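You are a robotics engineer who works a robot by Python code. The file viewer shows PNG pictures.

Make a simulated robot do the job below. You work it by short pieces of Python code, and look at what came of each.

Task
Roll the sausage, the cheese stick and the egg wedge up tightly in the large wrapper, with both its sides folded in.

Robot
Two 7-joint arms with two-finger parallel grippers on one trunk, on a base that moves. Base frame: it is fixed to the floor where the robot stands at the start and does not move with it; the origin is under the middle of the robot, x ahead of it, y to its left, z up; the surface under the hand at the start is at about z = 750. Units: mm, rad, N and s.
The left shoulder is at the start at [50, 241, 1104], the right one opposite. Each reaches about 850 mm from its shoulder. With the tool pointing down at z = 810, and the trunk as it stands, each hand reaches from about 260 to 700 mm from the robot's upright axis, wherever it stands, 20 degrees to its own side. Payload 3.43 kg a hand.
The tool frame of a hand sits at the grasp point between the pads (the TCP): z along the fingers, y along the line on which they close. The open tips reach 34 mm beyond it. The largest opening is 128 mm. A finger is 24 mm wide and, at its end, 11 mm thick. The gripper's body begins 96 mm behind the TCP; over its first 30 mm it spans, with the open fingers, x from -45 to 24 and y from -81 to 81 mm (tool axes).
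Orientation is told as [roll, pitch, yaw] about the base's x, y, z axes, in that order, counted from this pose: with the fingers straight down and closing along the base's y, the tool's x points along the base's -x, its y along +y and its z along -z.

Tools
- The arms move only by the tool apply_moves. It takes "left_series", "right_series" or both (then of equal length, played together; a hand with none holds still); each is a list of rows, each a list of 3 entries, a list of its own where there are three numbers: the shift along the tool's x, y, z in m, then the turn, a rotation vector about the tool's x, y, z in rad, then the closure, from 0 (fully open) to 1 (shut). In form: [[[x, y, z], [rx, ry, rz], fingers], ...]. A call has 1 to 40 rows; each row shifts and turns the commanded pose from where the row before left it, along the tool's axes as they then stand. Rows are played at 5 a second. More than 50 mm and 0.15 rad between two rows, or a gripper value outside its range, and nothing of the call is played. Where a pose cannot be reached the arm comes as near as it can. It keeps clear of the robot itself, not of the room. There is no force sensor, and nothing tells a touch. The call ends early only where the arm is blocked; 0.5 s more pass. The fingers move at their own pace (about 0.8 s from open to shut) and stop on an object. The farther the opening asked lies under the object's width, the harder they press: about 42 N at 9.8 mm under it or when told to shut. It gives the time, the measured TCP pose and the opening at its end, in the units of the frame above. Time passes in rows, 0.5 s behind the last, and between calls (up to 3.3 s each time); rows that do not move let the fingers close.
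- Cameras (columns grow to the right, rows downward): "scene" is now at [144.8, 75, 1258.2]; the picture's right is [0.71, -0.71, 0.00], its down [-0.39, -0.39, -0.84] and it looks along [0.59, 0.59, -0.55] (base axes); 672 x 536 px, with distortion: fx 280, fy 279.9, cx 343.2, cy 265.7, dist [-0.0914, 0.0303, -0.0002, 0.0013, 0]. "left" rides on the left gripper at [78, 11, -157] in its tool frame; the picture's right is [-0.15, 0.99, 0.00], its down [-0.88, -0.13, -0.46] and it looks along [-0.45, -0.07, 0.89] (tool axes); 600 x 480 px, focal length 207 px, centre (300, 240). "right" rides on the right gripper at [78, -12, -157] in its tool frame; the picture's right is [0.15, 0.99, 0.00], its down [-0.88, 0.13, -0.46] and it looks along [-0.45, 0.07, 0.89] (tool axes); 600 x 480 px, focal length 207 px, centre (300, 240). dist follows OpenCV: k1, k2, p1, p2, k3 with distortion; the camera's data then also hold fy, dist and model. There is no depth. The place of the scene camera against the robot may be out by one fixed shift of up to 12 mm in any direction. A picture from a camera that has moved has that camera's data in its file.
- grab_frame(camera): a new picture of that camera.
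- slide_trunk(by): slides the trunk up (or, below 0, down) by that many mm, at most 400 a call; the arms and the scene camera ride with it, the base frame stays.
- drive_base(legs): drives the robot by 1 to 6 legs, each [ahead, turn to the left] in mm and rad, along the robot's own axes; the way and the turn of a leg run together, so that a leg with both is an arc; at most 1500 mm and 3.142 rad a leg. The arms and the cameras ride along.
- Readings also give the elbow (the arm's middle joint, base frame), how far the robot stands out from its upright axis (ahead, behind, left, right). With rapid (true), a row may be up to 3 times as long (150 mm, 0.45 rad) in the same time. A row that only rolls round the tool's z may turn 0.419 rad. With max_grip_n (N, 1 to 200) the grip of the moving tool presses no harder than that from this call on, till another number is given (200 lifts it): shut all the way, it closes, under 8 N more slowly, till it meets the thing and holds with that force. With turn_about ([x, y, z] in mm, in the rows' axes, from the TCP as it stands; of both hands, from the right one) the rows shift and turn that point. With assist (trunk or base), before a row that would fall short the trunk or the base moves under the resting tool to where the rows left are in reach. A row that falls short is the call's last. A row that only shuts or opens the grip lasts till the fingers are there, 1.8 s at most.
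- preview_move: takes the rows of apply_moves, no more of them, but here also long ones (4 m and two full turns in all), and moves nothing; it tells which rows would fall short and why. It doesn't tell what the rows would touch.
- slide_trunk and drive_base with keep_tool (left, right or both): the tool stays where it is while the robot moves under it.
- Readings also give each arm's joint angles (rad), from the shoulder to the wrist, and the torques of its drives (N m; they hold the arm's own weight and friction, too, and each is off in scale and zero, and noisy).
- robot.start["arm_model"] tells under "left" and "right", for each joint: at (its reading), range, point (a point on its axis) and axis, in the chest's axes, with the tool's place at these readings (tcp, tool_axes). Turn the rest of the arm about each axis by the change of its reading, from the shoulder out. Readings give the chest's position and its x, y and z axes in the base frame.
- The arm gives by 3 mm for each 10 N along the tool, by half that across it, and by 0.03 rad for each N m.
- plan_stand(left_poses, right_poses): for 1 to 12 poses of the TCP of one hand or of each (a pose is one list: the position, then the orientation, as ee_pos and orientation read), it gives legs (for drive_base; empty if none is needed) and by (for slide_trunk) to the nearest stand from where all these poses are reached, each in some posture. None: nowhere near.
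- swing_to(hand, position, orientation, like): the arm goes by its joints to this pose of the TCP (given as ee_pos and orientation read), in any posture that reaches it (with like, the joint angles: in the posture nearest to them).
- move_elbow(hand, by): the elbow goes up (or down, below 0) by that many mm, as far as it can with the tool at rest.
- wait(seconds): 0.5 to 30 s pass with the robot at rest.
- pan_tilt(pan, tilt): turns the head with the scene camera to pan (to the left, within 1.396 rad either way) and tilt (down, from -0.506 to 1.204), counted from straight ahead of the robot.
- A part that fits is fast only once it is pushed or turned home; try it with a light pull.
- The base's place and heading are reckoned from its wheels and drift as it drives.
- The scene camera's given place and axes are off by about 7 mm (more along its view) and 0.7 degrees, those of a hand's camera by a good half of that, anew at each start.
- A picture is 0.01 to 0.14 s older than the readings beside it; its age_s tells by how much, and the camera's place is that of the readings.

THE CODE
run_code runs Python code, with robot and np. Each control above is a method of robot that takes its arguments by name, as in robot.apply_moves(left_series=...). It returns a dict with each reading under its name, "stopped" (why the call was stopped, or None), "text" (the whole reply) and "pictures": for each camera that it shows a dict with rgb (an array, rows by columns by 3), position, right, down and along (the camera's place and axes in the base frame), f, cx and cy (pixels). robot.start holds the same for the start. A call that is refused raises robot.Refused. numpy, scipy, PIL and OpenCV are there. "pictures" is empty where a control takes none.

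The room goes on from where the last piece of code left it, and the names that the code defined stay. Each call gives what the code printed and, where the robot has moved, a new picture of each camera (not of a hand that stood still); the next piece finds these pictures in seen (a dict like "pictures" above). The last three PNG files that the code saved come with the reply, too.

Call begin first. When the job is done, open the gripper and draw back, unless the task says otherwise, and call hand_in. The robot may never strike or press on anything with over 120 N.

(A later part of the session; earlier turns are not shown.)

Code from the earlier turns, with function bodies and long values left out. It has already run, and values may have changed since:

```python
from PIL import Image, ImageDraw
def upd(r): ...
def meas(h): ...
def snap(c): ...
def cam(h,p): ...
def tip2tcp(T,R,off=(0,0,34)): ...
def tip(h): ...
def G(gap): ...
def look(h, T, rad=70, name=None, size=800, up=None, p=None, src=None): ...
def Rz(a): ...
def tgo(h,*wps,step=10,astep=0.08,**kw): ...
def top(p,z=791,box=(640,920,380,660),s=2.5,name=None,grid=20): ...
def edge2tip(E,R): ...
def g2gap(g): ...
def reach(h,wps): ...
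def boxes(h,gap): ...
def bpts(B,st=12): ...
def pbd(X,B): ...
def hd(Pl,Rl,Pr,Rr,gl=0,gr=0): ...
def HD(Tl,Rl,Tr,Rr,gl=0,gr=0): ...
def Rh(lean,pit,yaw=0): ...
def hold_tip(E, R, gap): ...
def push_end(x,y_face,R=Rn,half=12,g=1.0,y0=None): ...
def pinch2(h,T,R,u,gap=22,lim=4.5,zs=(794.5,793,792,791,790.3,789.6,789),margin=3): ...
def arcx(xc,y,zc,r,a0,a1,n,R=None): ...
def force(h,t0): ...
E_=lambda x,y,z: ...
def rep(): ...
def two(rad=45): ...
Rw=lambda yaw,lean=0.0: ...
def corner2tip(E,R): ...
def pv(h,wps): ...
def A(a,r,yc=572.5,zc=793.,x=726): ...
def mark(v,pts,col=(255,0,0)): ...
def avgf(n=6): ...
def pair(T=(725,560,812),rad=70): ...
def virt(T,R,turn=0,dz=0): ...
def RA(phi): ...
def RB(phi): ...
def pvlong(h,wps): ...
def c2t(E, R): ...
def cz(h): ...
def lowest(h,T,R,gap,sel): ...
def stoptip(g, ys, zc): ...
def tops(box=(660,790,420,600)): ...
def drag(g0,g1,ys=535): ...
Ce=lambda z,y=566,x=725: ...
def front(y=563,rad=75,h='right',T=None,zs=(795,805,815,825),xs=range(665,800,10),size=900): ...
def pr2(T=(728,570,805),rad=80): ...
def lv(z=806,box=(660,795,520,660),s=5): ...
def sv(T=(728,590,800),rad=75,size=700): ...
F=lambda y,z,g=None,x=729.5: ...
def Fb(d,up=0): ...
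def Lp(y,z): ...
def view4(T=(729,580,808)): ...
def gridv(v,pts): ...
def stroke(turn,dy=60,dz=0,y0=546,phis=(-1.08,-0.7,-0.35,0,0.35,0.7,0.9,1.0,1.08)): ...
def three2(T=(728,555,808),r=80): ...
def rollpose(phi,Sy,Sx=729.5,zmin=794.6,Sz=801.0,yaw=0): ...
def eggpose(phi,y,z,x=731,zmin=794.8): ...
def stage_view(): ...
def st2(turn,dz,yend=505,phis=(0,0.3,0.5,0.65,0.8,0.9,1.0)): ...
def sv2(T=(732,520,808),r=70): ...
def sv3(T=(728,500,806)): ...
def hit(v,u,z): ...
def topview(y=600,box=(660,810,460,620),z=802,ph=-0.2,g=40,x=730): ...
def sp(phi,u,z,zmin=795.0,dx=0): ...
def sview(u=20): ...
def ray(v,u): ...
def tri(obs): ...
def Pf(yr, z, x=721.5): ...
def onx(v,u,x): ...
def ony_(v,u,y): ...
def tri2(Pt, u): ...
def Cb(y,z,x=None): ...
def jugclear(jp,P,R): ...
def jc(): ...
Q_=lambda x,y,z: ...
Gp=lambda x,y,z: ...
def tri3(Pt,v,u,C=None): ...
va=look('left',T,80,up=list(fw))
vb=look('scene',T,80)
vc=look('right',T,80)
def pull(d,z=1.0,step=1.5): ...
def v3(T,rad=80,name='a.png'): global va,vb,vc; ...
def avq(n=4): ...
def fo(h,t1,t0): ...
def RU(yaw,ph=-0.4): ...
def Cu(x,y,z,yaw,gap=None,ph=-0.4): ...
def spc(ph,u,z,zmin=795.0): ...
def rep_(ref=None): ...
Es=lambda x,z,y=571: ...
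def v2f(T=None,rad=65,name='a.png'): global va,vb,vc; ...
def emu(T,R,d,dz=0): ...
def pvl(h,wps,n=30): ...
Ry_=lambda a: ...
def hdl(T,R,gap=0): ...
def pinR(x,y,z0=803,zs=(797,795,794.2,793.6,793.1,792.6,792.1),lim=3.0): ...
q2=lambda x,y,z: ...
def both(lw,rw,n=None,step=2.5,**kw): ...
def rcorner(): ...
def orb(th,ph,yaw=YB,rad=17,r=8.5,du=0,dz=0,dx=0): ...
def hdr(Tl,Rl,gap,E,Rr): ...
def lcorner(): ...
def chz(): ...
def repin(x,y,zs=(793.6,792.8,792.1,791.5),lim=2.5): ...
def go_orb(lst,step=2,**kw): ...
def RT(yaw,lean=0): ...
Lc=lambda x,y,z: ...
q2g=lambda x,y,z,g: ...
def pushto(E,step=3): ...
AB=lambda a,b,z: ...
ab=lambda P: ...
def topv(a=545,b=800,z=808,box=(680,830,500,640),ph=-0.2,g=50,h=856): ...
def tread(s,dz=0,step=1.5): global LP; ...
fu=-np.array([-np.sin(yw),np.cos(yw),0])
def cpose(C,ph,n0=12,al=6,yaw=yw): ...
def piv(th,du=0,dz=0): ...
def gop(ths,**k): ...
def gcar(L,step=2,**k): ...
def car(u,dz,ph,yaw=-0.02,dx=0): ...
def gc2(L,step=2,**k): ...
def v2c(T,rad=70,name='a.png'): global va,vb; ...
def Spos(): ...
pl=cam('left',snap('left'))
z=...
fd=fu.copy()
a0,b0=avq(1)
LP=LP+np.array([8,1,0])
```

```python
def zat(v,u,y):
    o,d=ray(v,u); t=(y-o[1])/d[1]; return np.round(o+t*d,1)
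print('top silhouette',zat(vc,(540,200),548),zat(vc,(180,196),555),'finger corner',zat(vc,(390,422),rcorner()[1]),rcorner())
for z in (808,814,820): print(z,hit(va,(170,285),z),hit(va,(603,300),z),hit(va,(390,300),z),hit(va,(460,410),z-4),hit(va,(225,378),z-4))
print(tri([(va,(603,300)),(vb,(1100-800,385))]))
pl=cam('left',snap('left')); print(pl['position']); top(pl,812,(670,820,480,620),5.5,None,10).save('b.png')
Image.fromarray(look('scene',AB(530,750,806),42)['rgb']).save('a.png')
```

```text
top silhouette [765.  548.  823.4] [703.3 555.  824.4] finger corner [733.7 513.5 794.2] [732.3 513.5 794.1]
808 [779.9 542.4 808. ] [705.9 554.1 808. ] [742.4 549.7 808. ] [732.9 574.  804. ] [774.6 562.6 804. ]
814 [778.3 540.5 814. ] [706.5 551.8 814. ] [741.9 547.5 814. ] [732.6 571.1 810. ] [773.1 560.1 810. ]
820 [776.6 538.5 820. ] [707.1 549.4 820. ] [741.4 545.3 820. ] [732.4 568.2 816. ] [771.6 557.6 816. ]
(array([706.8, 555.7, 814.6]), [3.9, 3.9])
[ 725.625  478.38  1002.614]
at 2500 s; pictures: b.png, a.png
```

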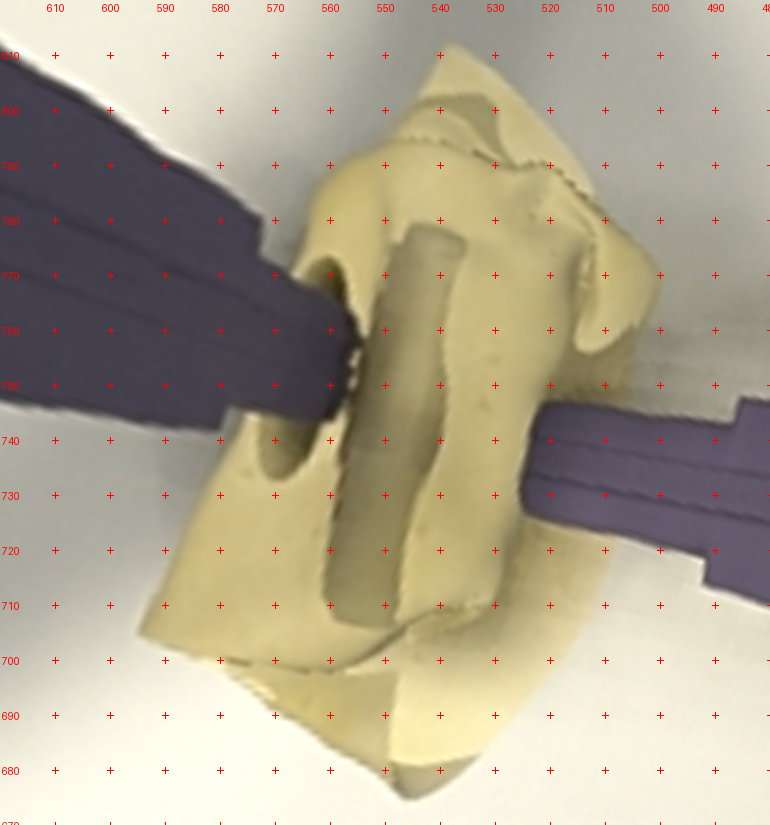

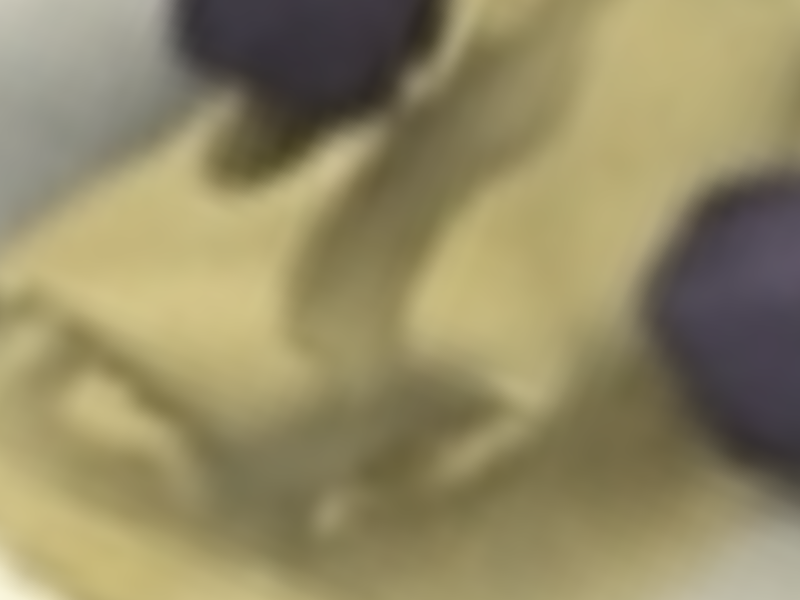

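```python
tgo('left',Lc(752.5,558,816),Lc(752,560,832),step=4,margin=2)
Rl=Rz(-0.2)@RB(0.1)
tgo('left',Lc(742,545,832),step=5); upd(robot.wait(seconds=0.5))
pl=cam('left',snap('left')); print(pl['position']); top(pl,812,(670,820,480,620),5.5,None,10).save('b.png')
a0,b0=avq(2)
for z in (824,821,818.5,816,813.5,811.5,809.5,808,806.8,805.5):
    tgo('left',Lc(742,545,z),step=2,check=False,tol=8,margin=2); a1,b1=avq(1); f=fo('left',a1,a0); print(z,lcorner(),f)
    if -f[2]>1.2: break
zz=z
v3(AB(545,742,806),70,'a.png')
```

```text
[ 712.672  459.145 1021.726]
824 [741.7 545.1 826.8] [-0.07  0.58  0.44]
821 [742.5 545.4 822.6] [-0.12 -0.07  0.43]
818.5 [741.6 545.  819.7] [-0.33  0.66 -0.32]
816 [739.9 544.  819.1] [-0.07  0.36 -2.02]
at 2515 s; pictures: scene, left, b.png, a.png
```

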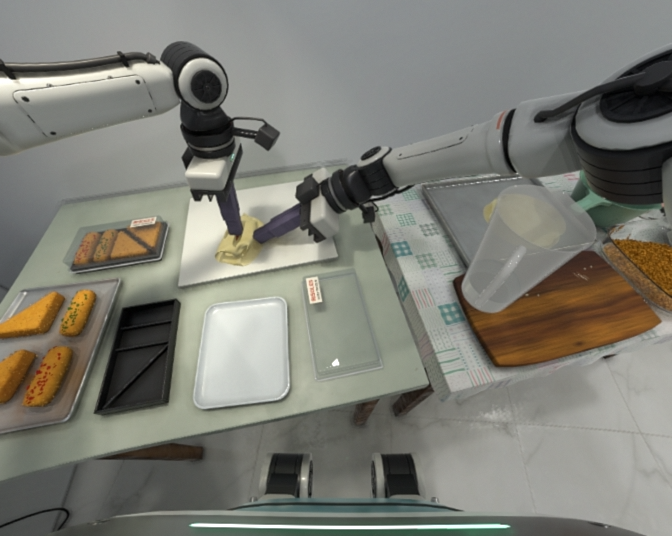

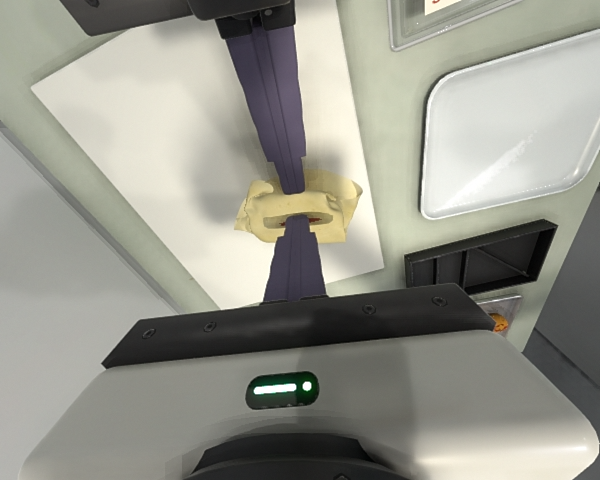

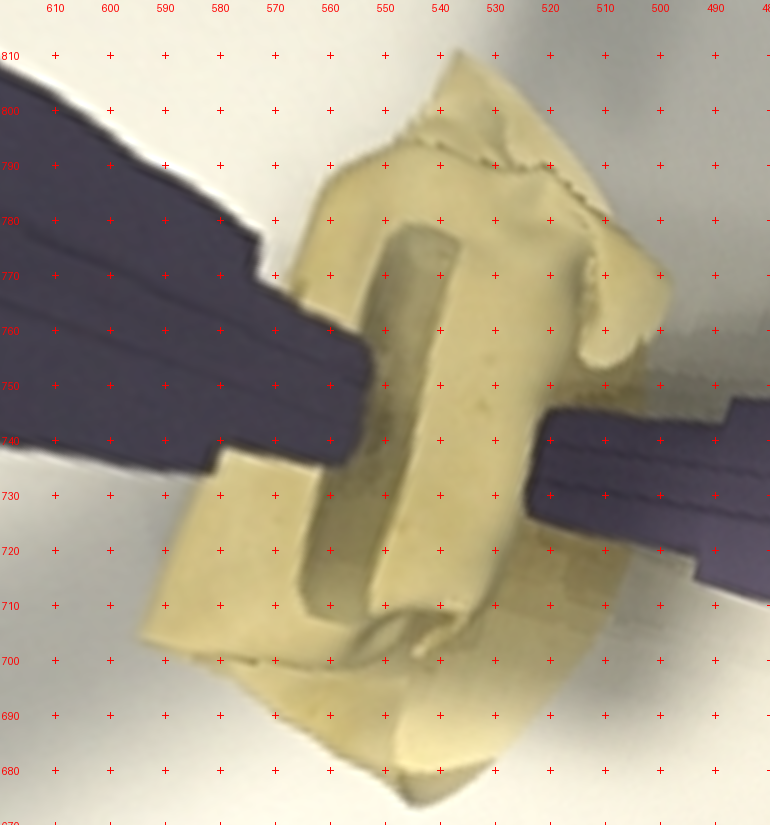

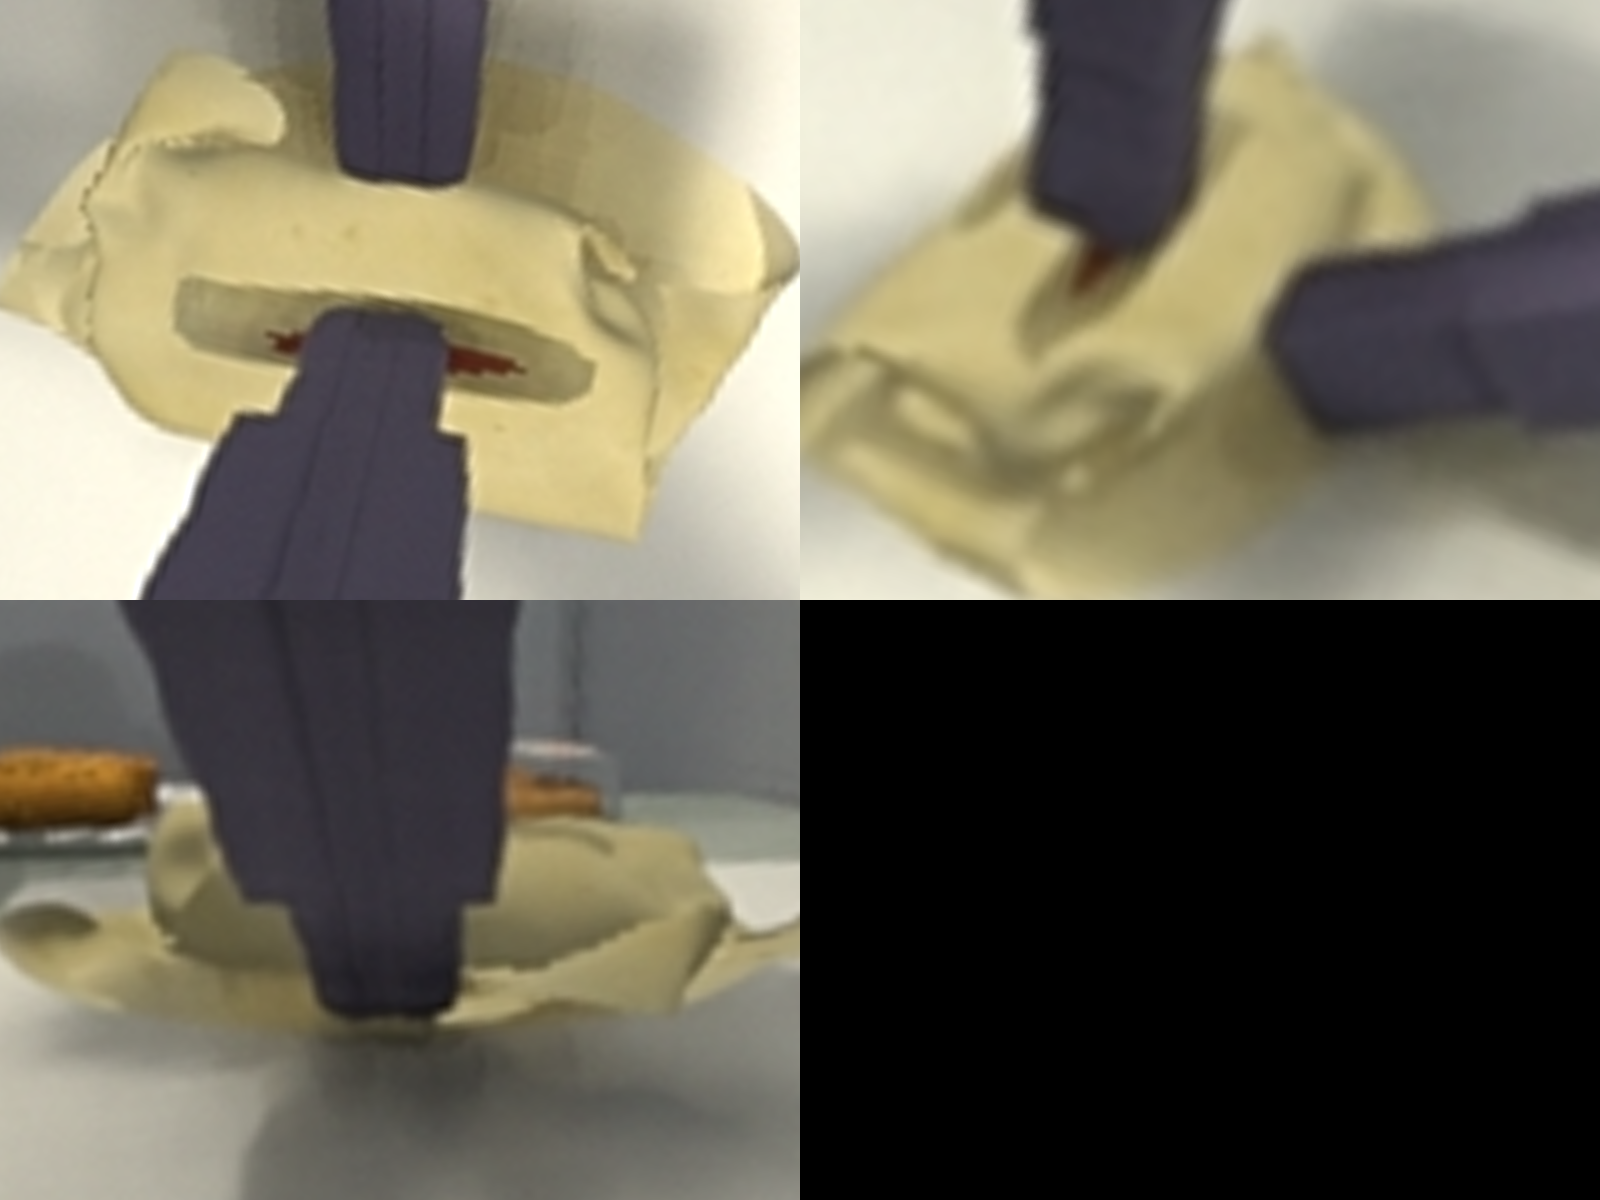

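```python
import inspect
v3([742,545,808],70,'a.png')
print(lcorner(),rcorner())
```

```text
[739.9 544.  819.1] [732.2 513.6 794.1]
at 2515 s; pictures: a.png
```

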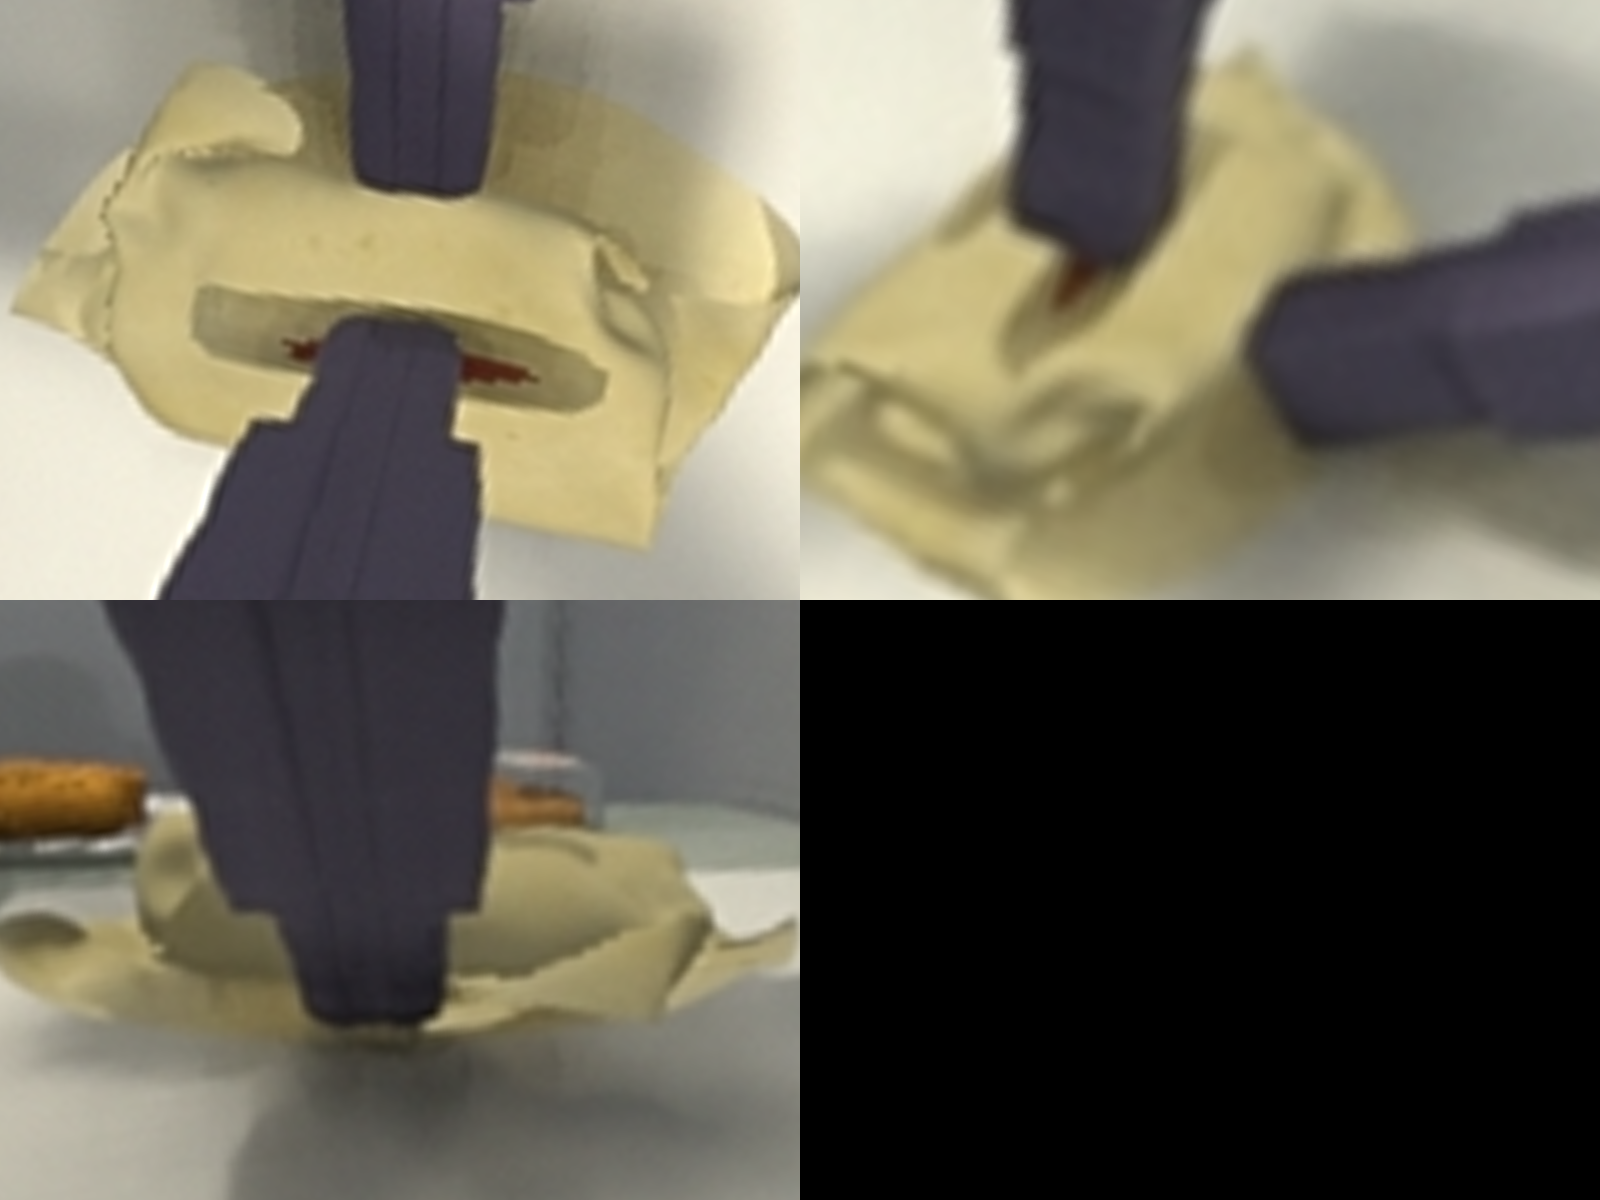

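```python
LP=np.array([742,545,816.])
print(fd, np.round(tip('left'),1))
tread(0,-0.5)
for i in range(4): tread(3,0)
v3([740,540,808],70,'a.png')
print(hd(*meas('left'),*meas('right')))
```

```text
[-0.189 -0.982 -0.   ] [742.2 555.7 820.3]
[742.  545.  815.5] [739.9 544.  819. ] [-0.12  0.74 -1.54] [-0.13 -0.39  0.03]
[741.4 542.1 815.5] [740.5 540.6 818. ] [-0.12  0.71  0.39] [ 0.13 -0.35 -0.09]
[740.9 539.1 815.5] [739.8 538.9 817.3] [-0.1   0.18 -0.04] [-0.93 -1.09  0.83]
[740.3 536.2 815.5] [739.1 535.2 816.9] [-0.22  0.37  0.24] [ 0.24 -0.36 -0.01]
[739.7 533.2 815.5] [738.5 533.3 817.5] [-0.25  0.17  0.24] [-0.25 -0.33  0.28]
8.21490627102109
at 2521 s; pictures: scene, left, a.png
```

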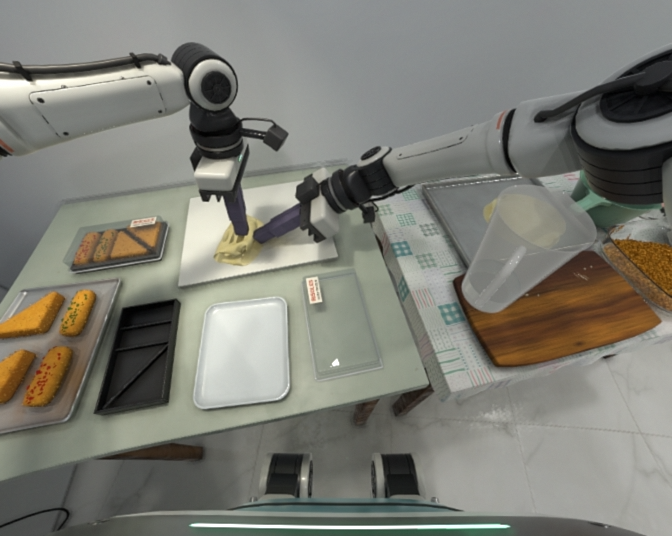

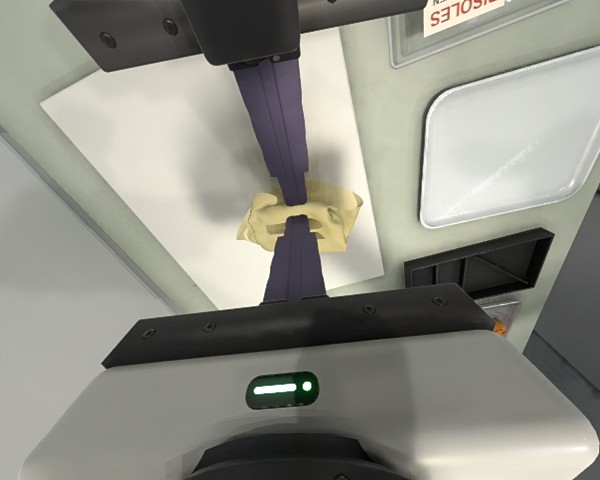

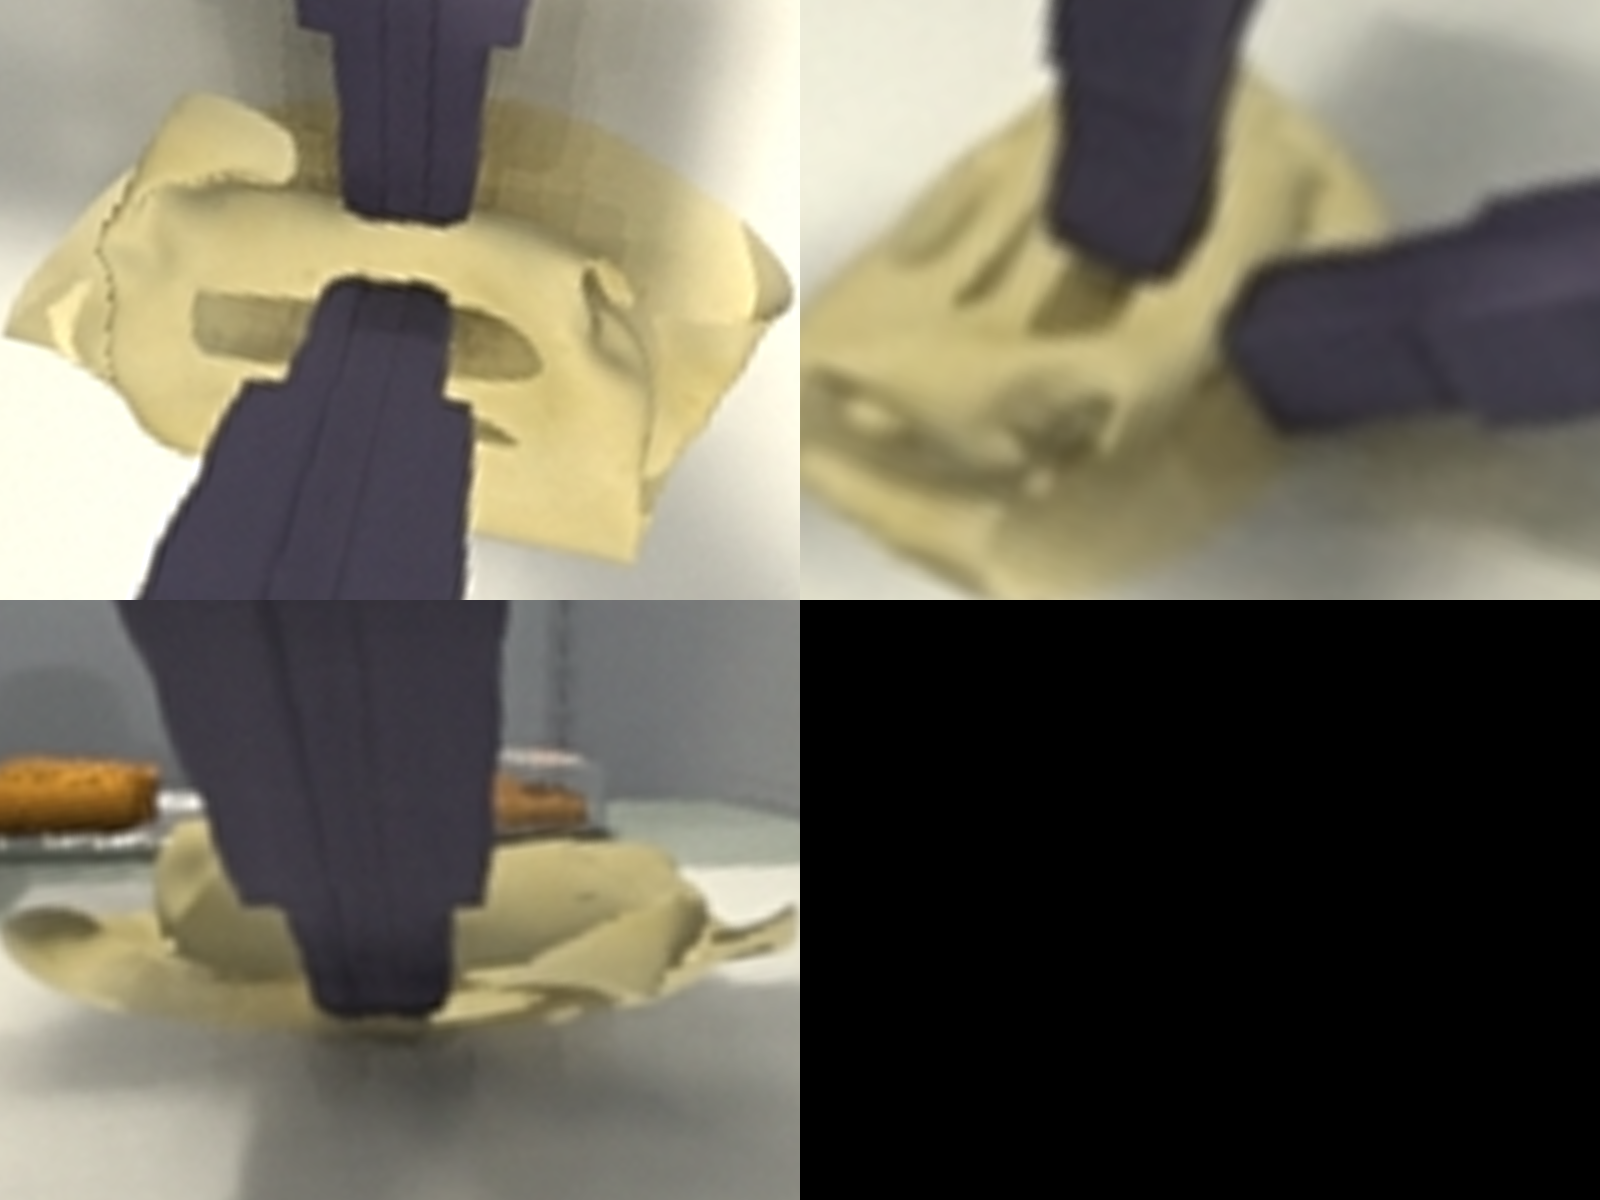

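```python
for i in range(4):
    tread(0,-1.5)
v3([740,540,808],70,'a.png')
print(hd(*meas('left'),*meas('right')))
```

```text
[739.7 533.2 814. ] [738.5 534.4 815. ] [-0.21  0.3   0.42] [ 0.03 -0.11 -0.6 ]
[739.7 533.2 812.5] [739.1 532.  813.4] [-0.61 -0.11  0.3 ] [-0.27 -0.26 -0.32]
[739.7 533.2 811. ] [739.1 533.1 812.7] [-0.22  0.41  0.34] [-0.29 -0.76  0.25]
[739.7 533.2 809.5] [738.8 534.  811.2] [-0.14  0.2   0.51] [-0.46 -0.82  0.65]
7.9797431459482375
at 2527 s; pictures: scene, left, a.png
```

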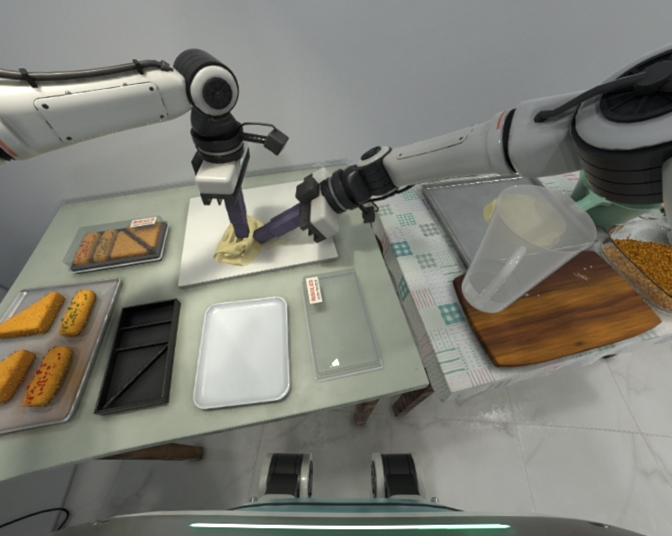

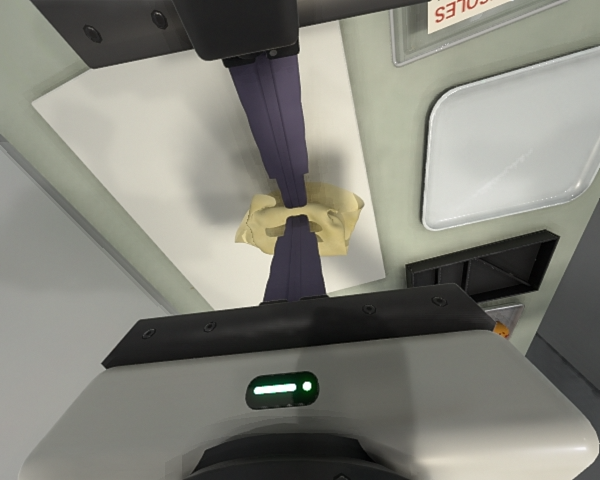

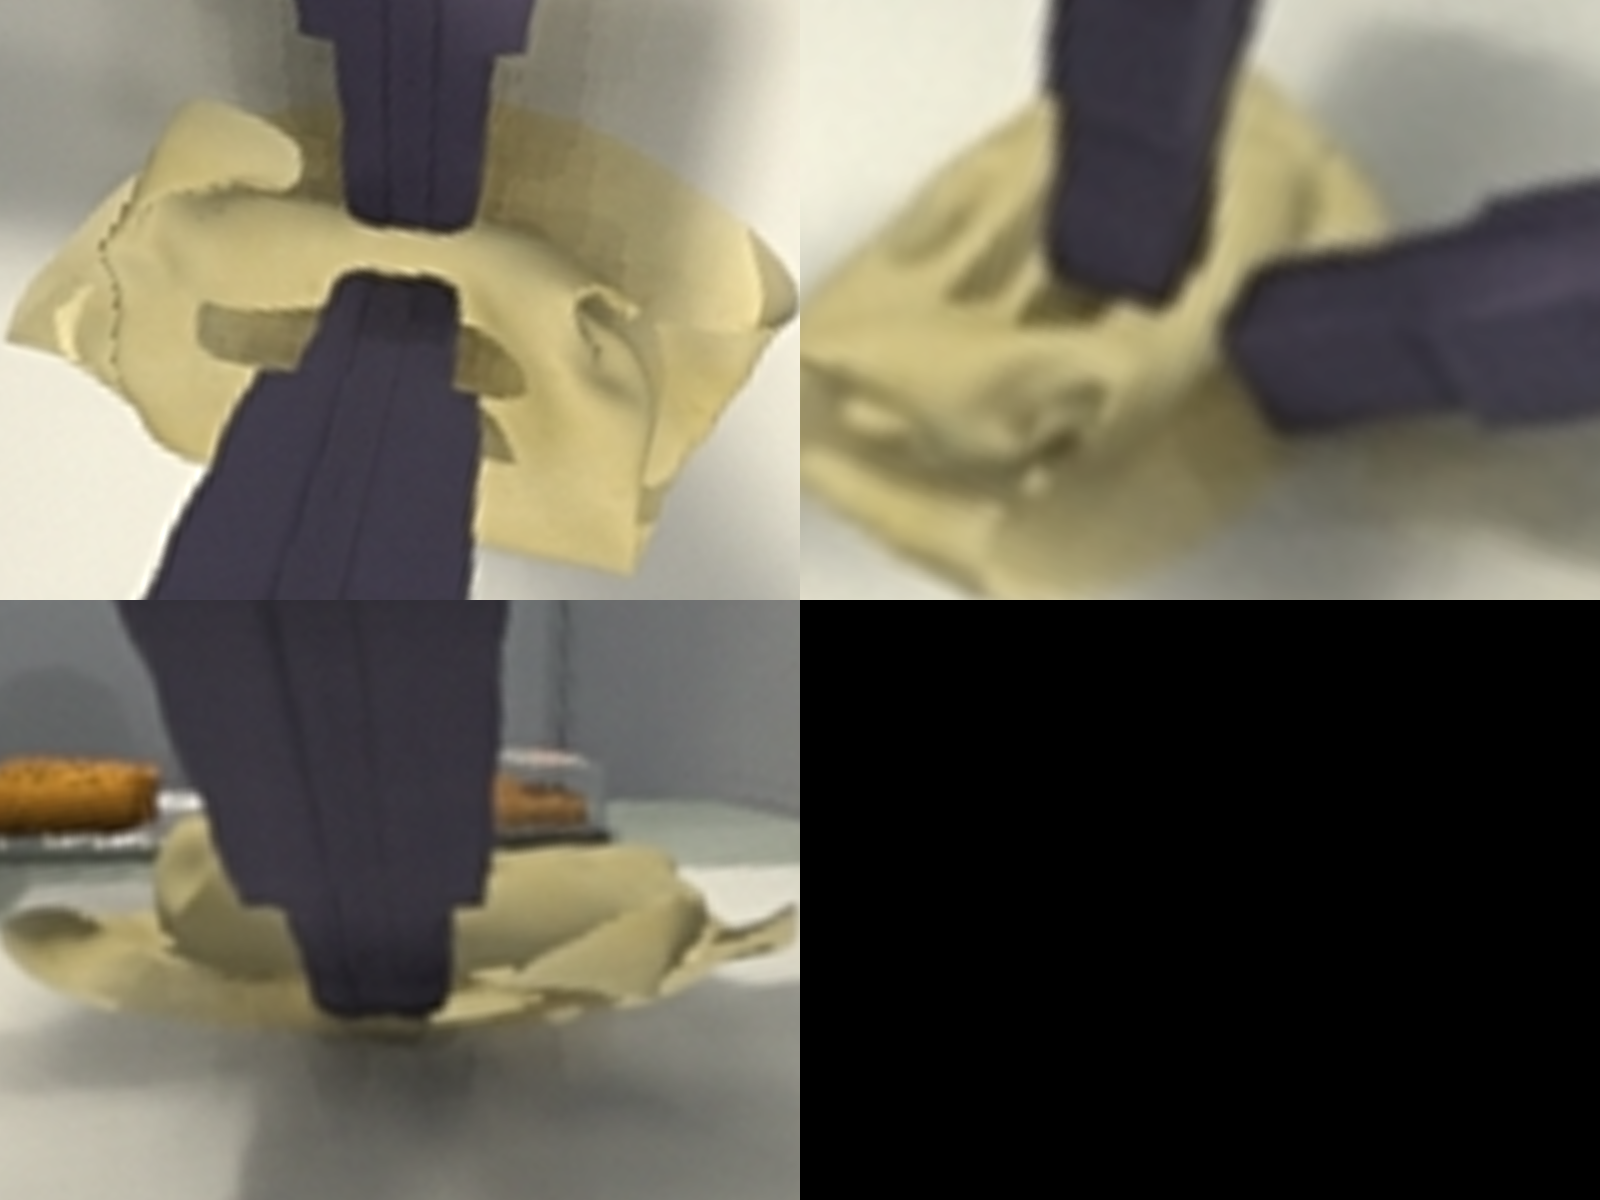

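```python
for i in range(3):
    tread(0,-1.2)
v3([740,540,806],70,'a.png')
print(hd(*meas('left'),*meas('right')))
```

```text
[739.7 533.2 808.3] [738.6 532.5 809.6] [-0.32  0.24  0.28] [-0.28 -0.62  0.11]
[739.7 533.2 807.1] [738.6 533.2 808.3] [-0.81  0.23  0.67] [ 0.28 -0.15  0.19]
[739.7 533.2 805.9] [738.2 533.9 807.8] [-0.61 -0.38 -1.38] [-0.48 -1.19  0.17]
7.4276631758443905
at 2530 s; pictures: scene, left, a.png
```

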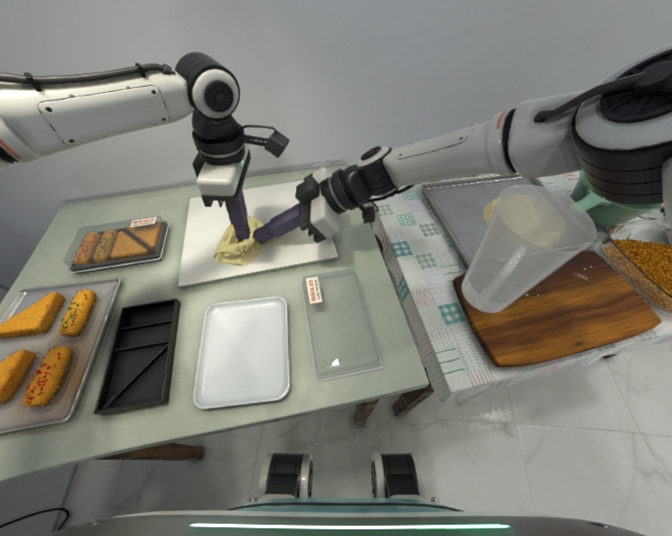

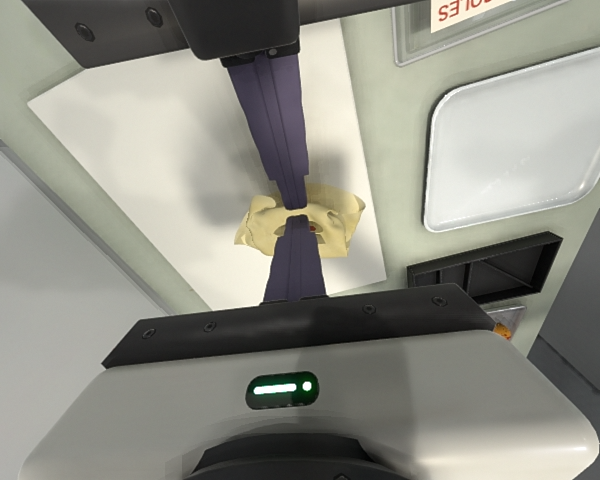

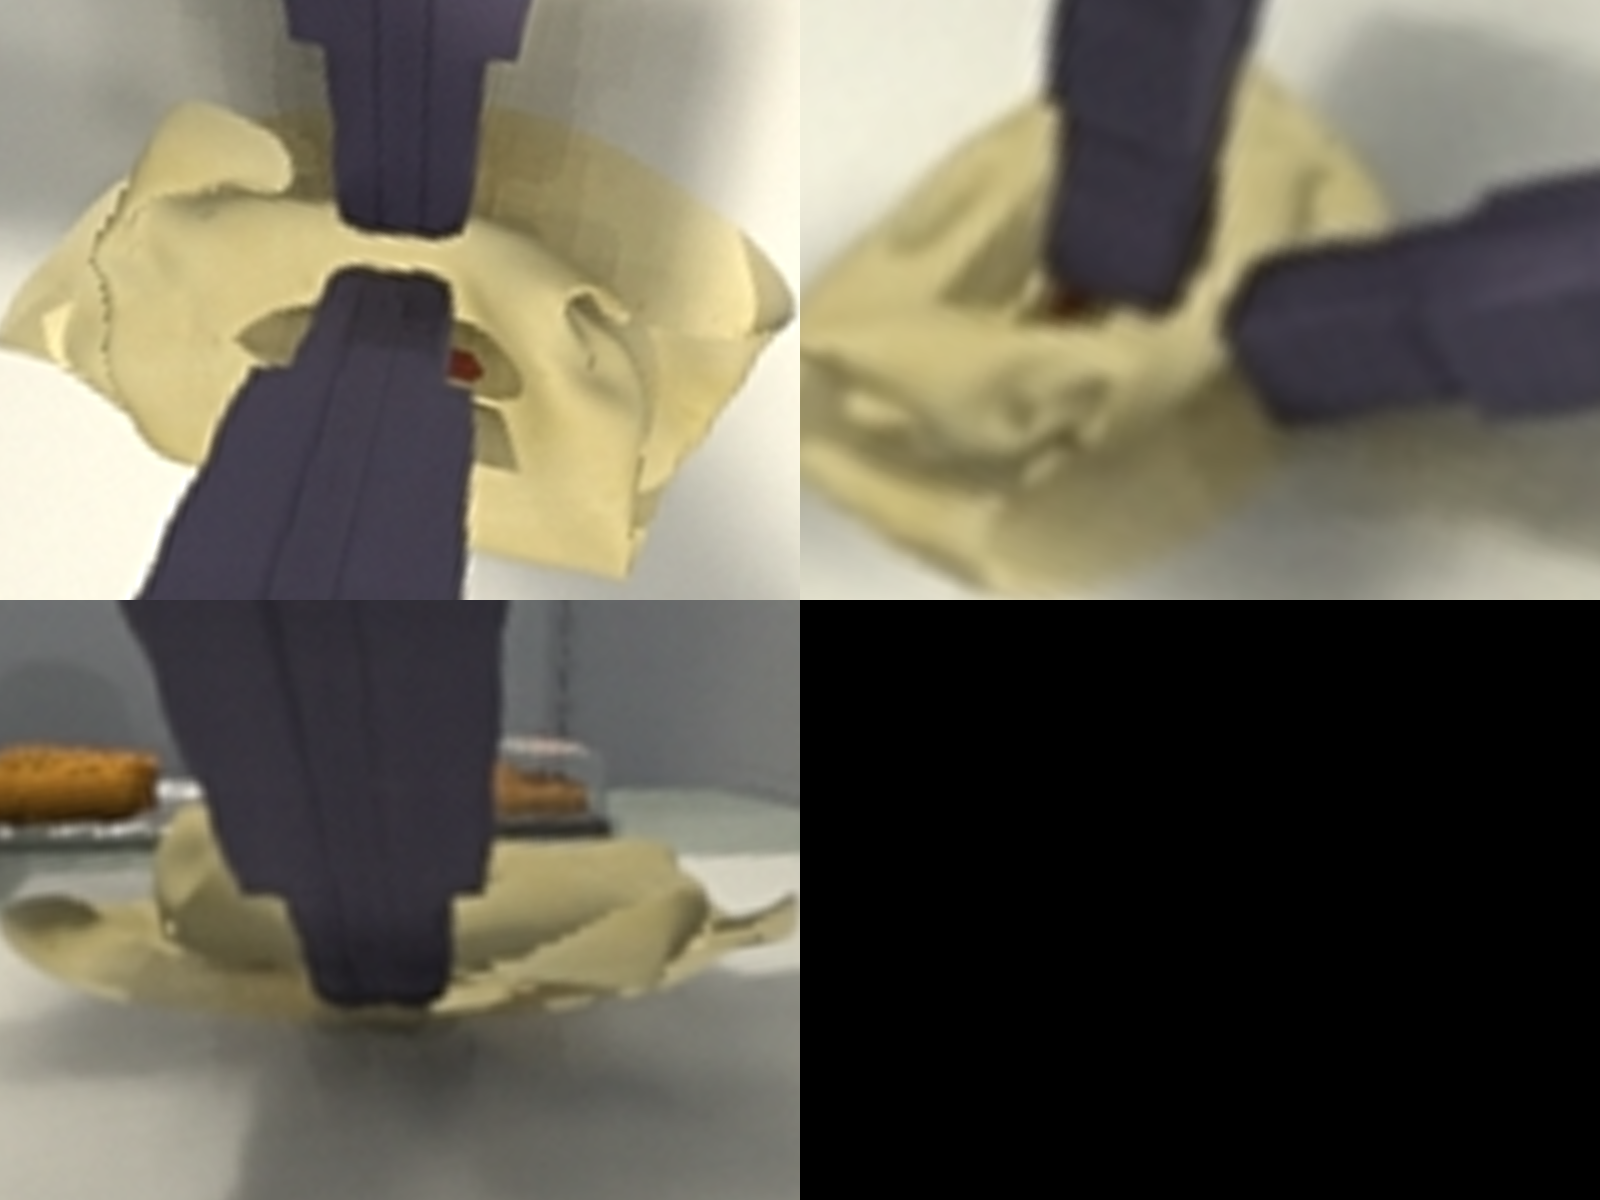

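```python
for nm,px in [('saus',(465,365)),('saus far',(260,340)),('cheese',(497,437))]:
    print(nm,np.round(hit(va,px,807),1) if True else 0)
tgo('left',Lc(739.7,535,825),step=5,check=False)
pl=topv(545,822,z=806,box=(670,820,480,620))
v3([742,545,806],70,'a.png')
```

```text
saus [729.9 553.3 807. ]
saus far [766.  545.3 807. ]
cheese [725.7 568.8 807. ]
[ 741.  587. 1065.]
at 2534 s; pictures: scene, left, b.png, a.png
```

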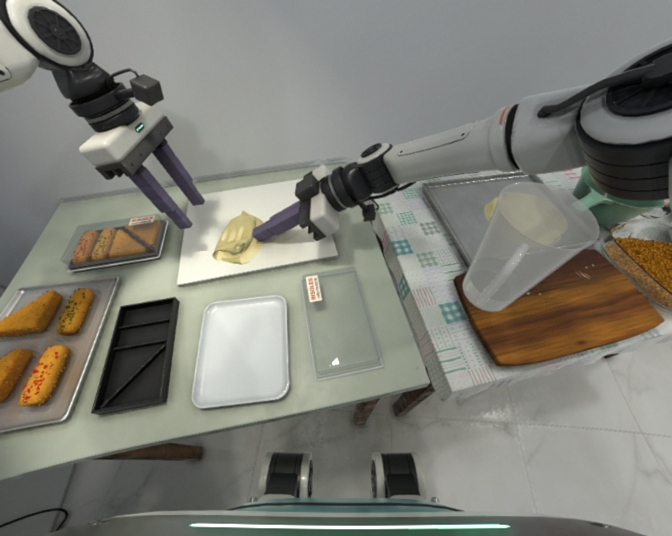

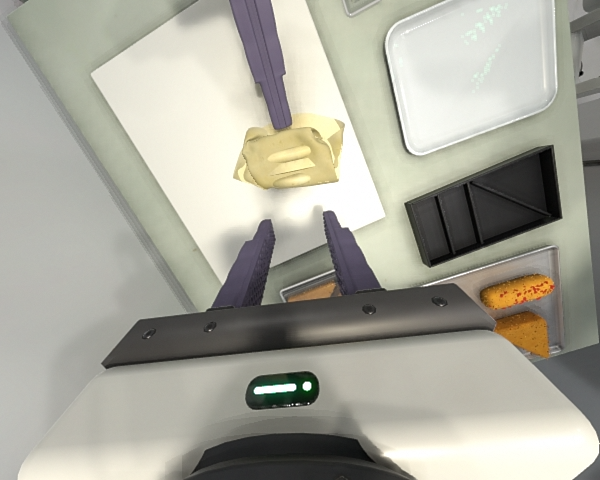

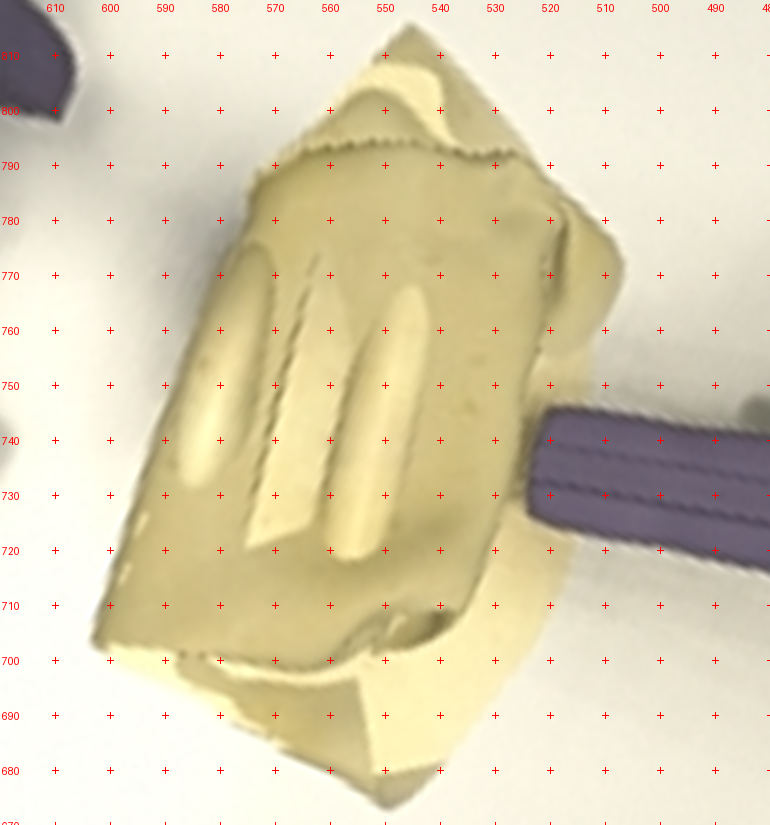

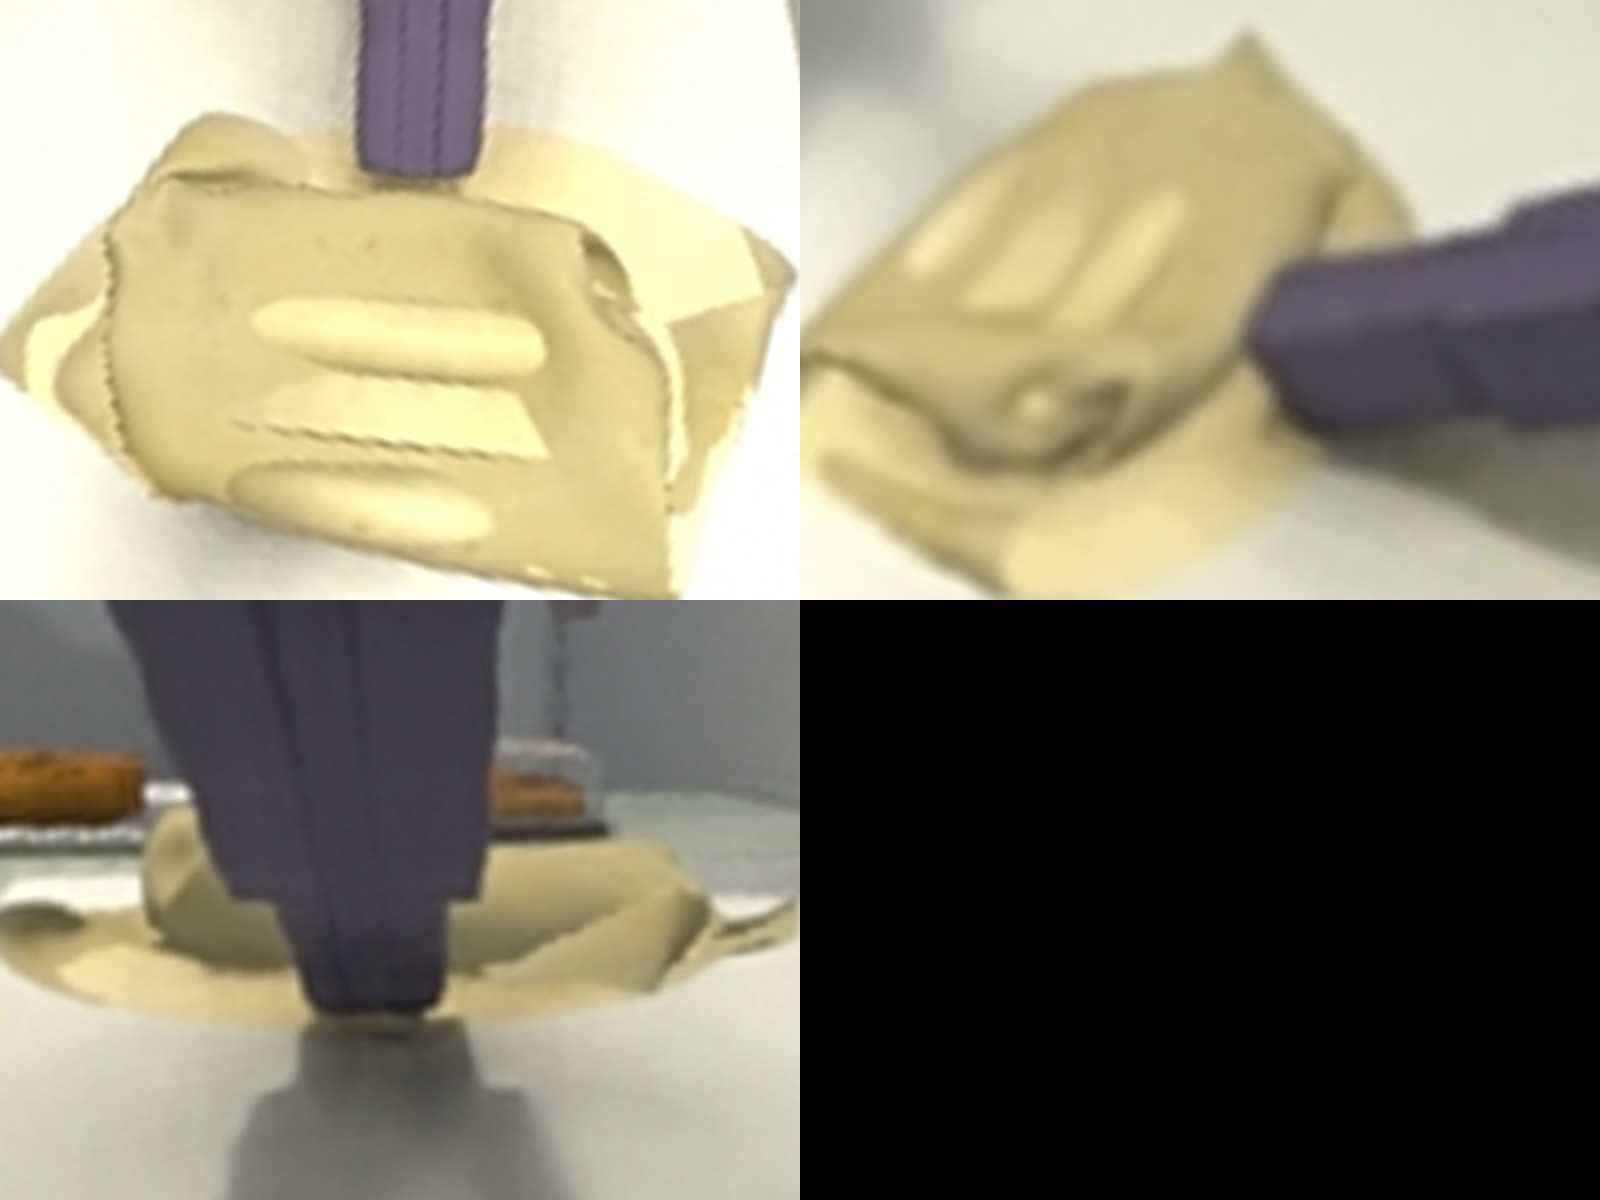

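```python
yw2=-0.22
Rr_=Rz(yw2)@RB(0.0)
fb=np.array([-np.sin(yw2),np.cos(yw2),0.])  # backward
S0=np.array([742,551,0.])
def RU(s,z,g=38,R=None):  # tip centre s behind sausage centre (negative: ahead)
    return (S0+fb*s+np.array([0,0,z]),Rr_ if R is None else R,G(g))
for s,z in [(-38,835),(-38,815),(-38,797),(-42,797)]:
    T,R,g=RU(s,z); print(s,z,np.round(T,1),hd(tip2tcp(T,R),R,*meas('right'),38,0))
```

```text
-38 835 [733.7 513.9 835. ] 2.415331921798386
-38 815 [733.7 513.9 815. ] -1.3041302929818883
-38 797 [733.7 513.9 797. ] -1.3041302929818883
-42 797 [732.8 510.  797. ] -1.304130292981867
at 2534 s; pictures: none, as the robot has not moved
```

```python
for g in [38,42,46,50]:
  for ph in [0,-0.15]:
    R=Rz(yw2)@RB(ph)
    print(g,ph,[round(hd(tip2tcp(RU(s,z)[0],R),R,*meas('right'),g,0),1) for s,z in [(-38,835),(-38,797),(-33,835),(-33,797),(-28,797),(-20,797)]])
```

```text
38 0 [np.float64(2.4), np.float64(-1.3), np.float64(5.0), np.float64(-1.3), np.float64(2.7), np.float64(5.8)]
38 -0.15 [np.float64(3.9), np.float64(-1.3), np.float64(6.5), np.float64(2.4), np.float64(5.8), np.float64(5.8)]
42 0 [np.float64(2.7), np.float64(0.7), np.float64(5.3), np.float64(0.7), np.float64(3.3), np.float64(7.8)]
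42 -0.15 [np.float64(4.2), np.float64(0.7), np.float64(6.9), np.float64(3.0), np.float64(7.7), np.float64(7.8)]
46 0 [np.float64(3.8), np.float64(2.7), np.float64(5.9), np.float64(2.7), np.float64(4.2), np.float64(9.8)]
46 -0.15 [np.float64(5.0), np.float64(2.7), np.float64(7.4), np.float64(3.9), np.float64(8.3), np.float64(9.8)]
50 0 [np.float64(5.5), np.float64(4.7), np.float64(7.1), np.float64(4.7), np.float64(5.7), np.float64(11.8)]
50 -0.15 [np.float64(6.4), np.float64(4.7), np.float64(8.3), np.float64(5.5), np.float64(9.1), np.float64(11.8)]
at 2534 s; pictures: none, as the robot has not moved
```

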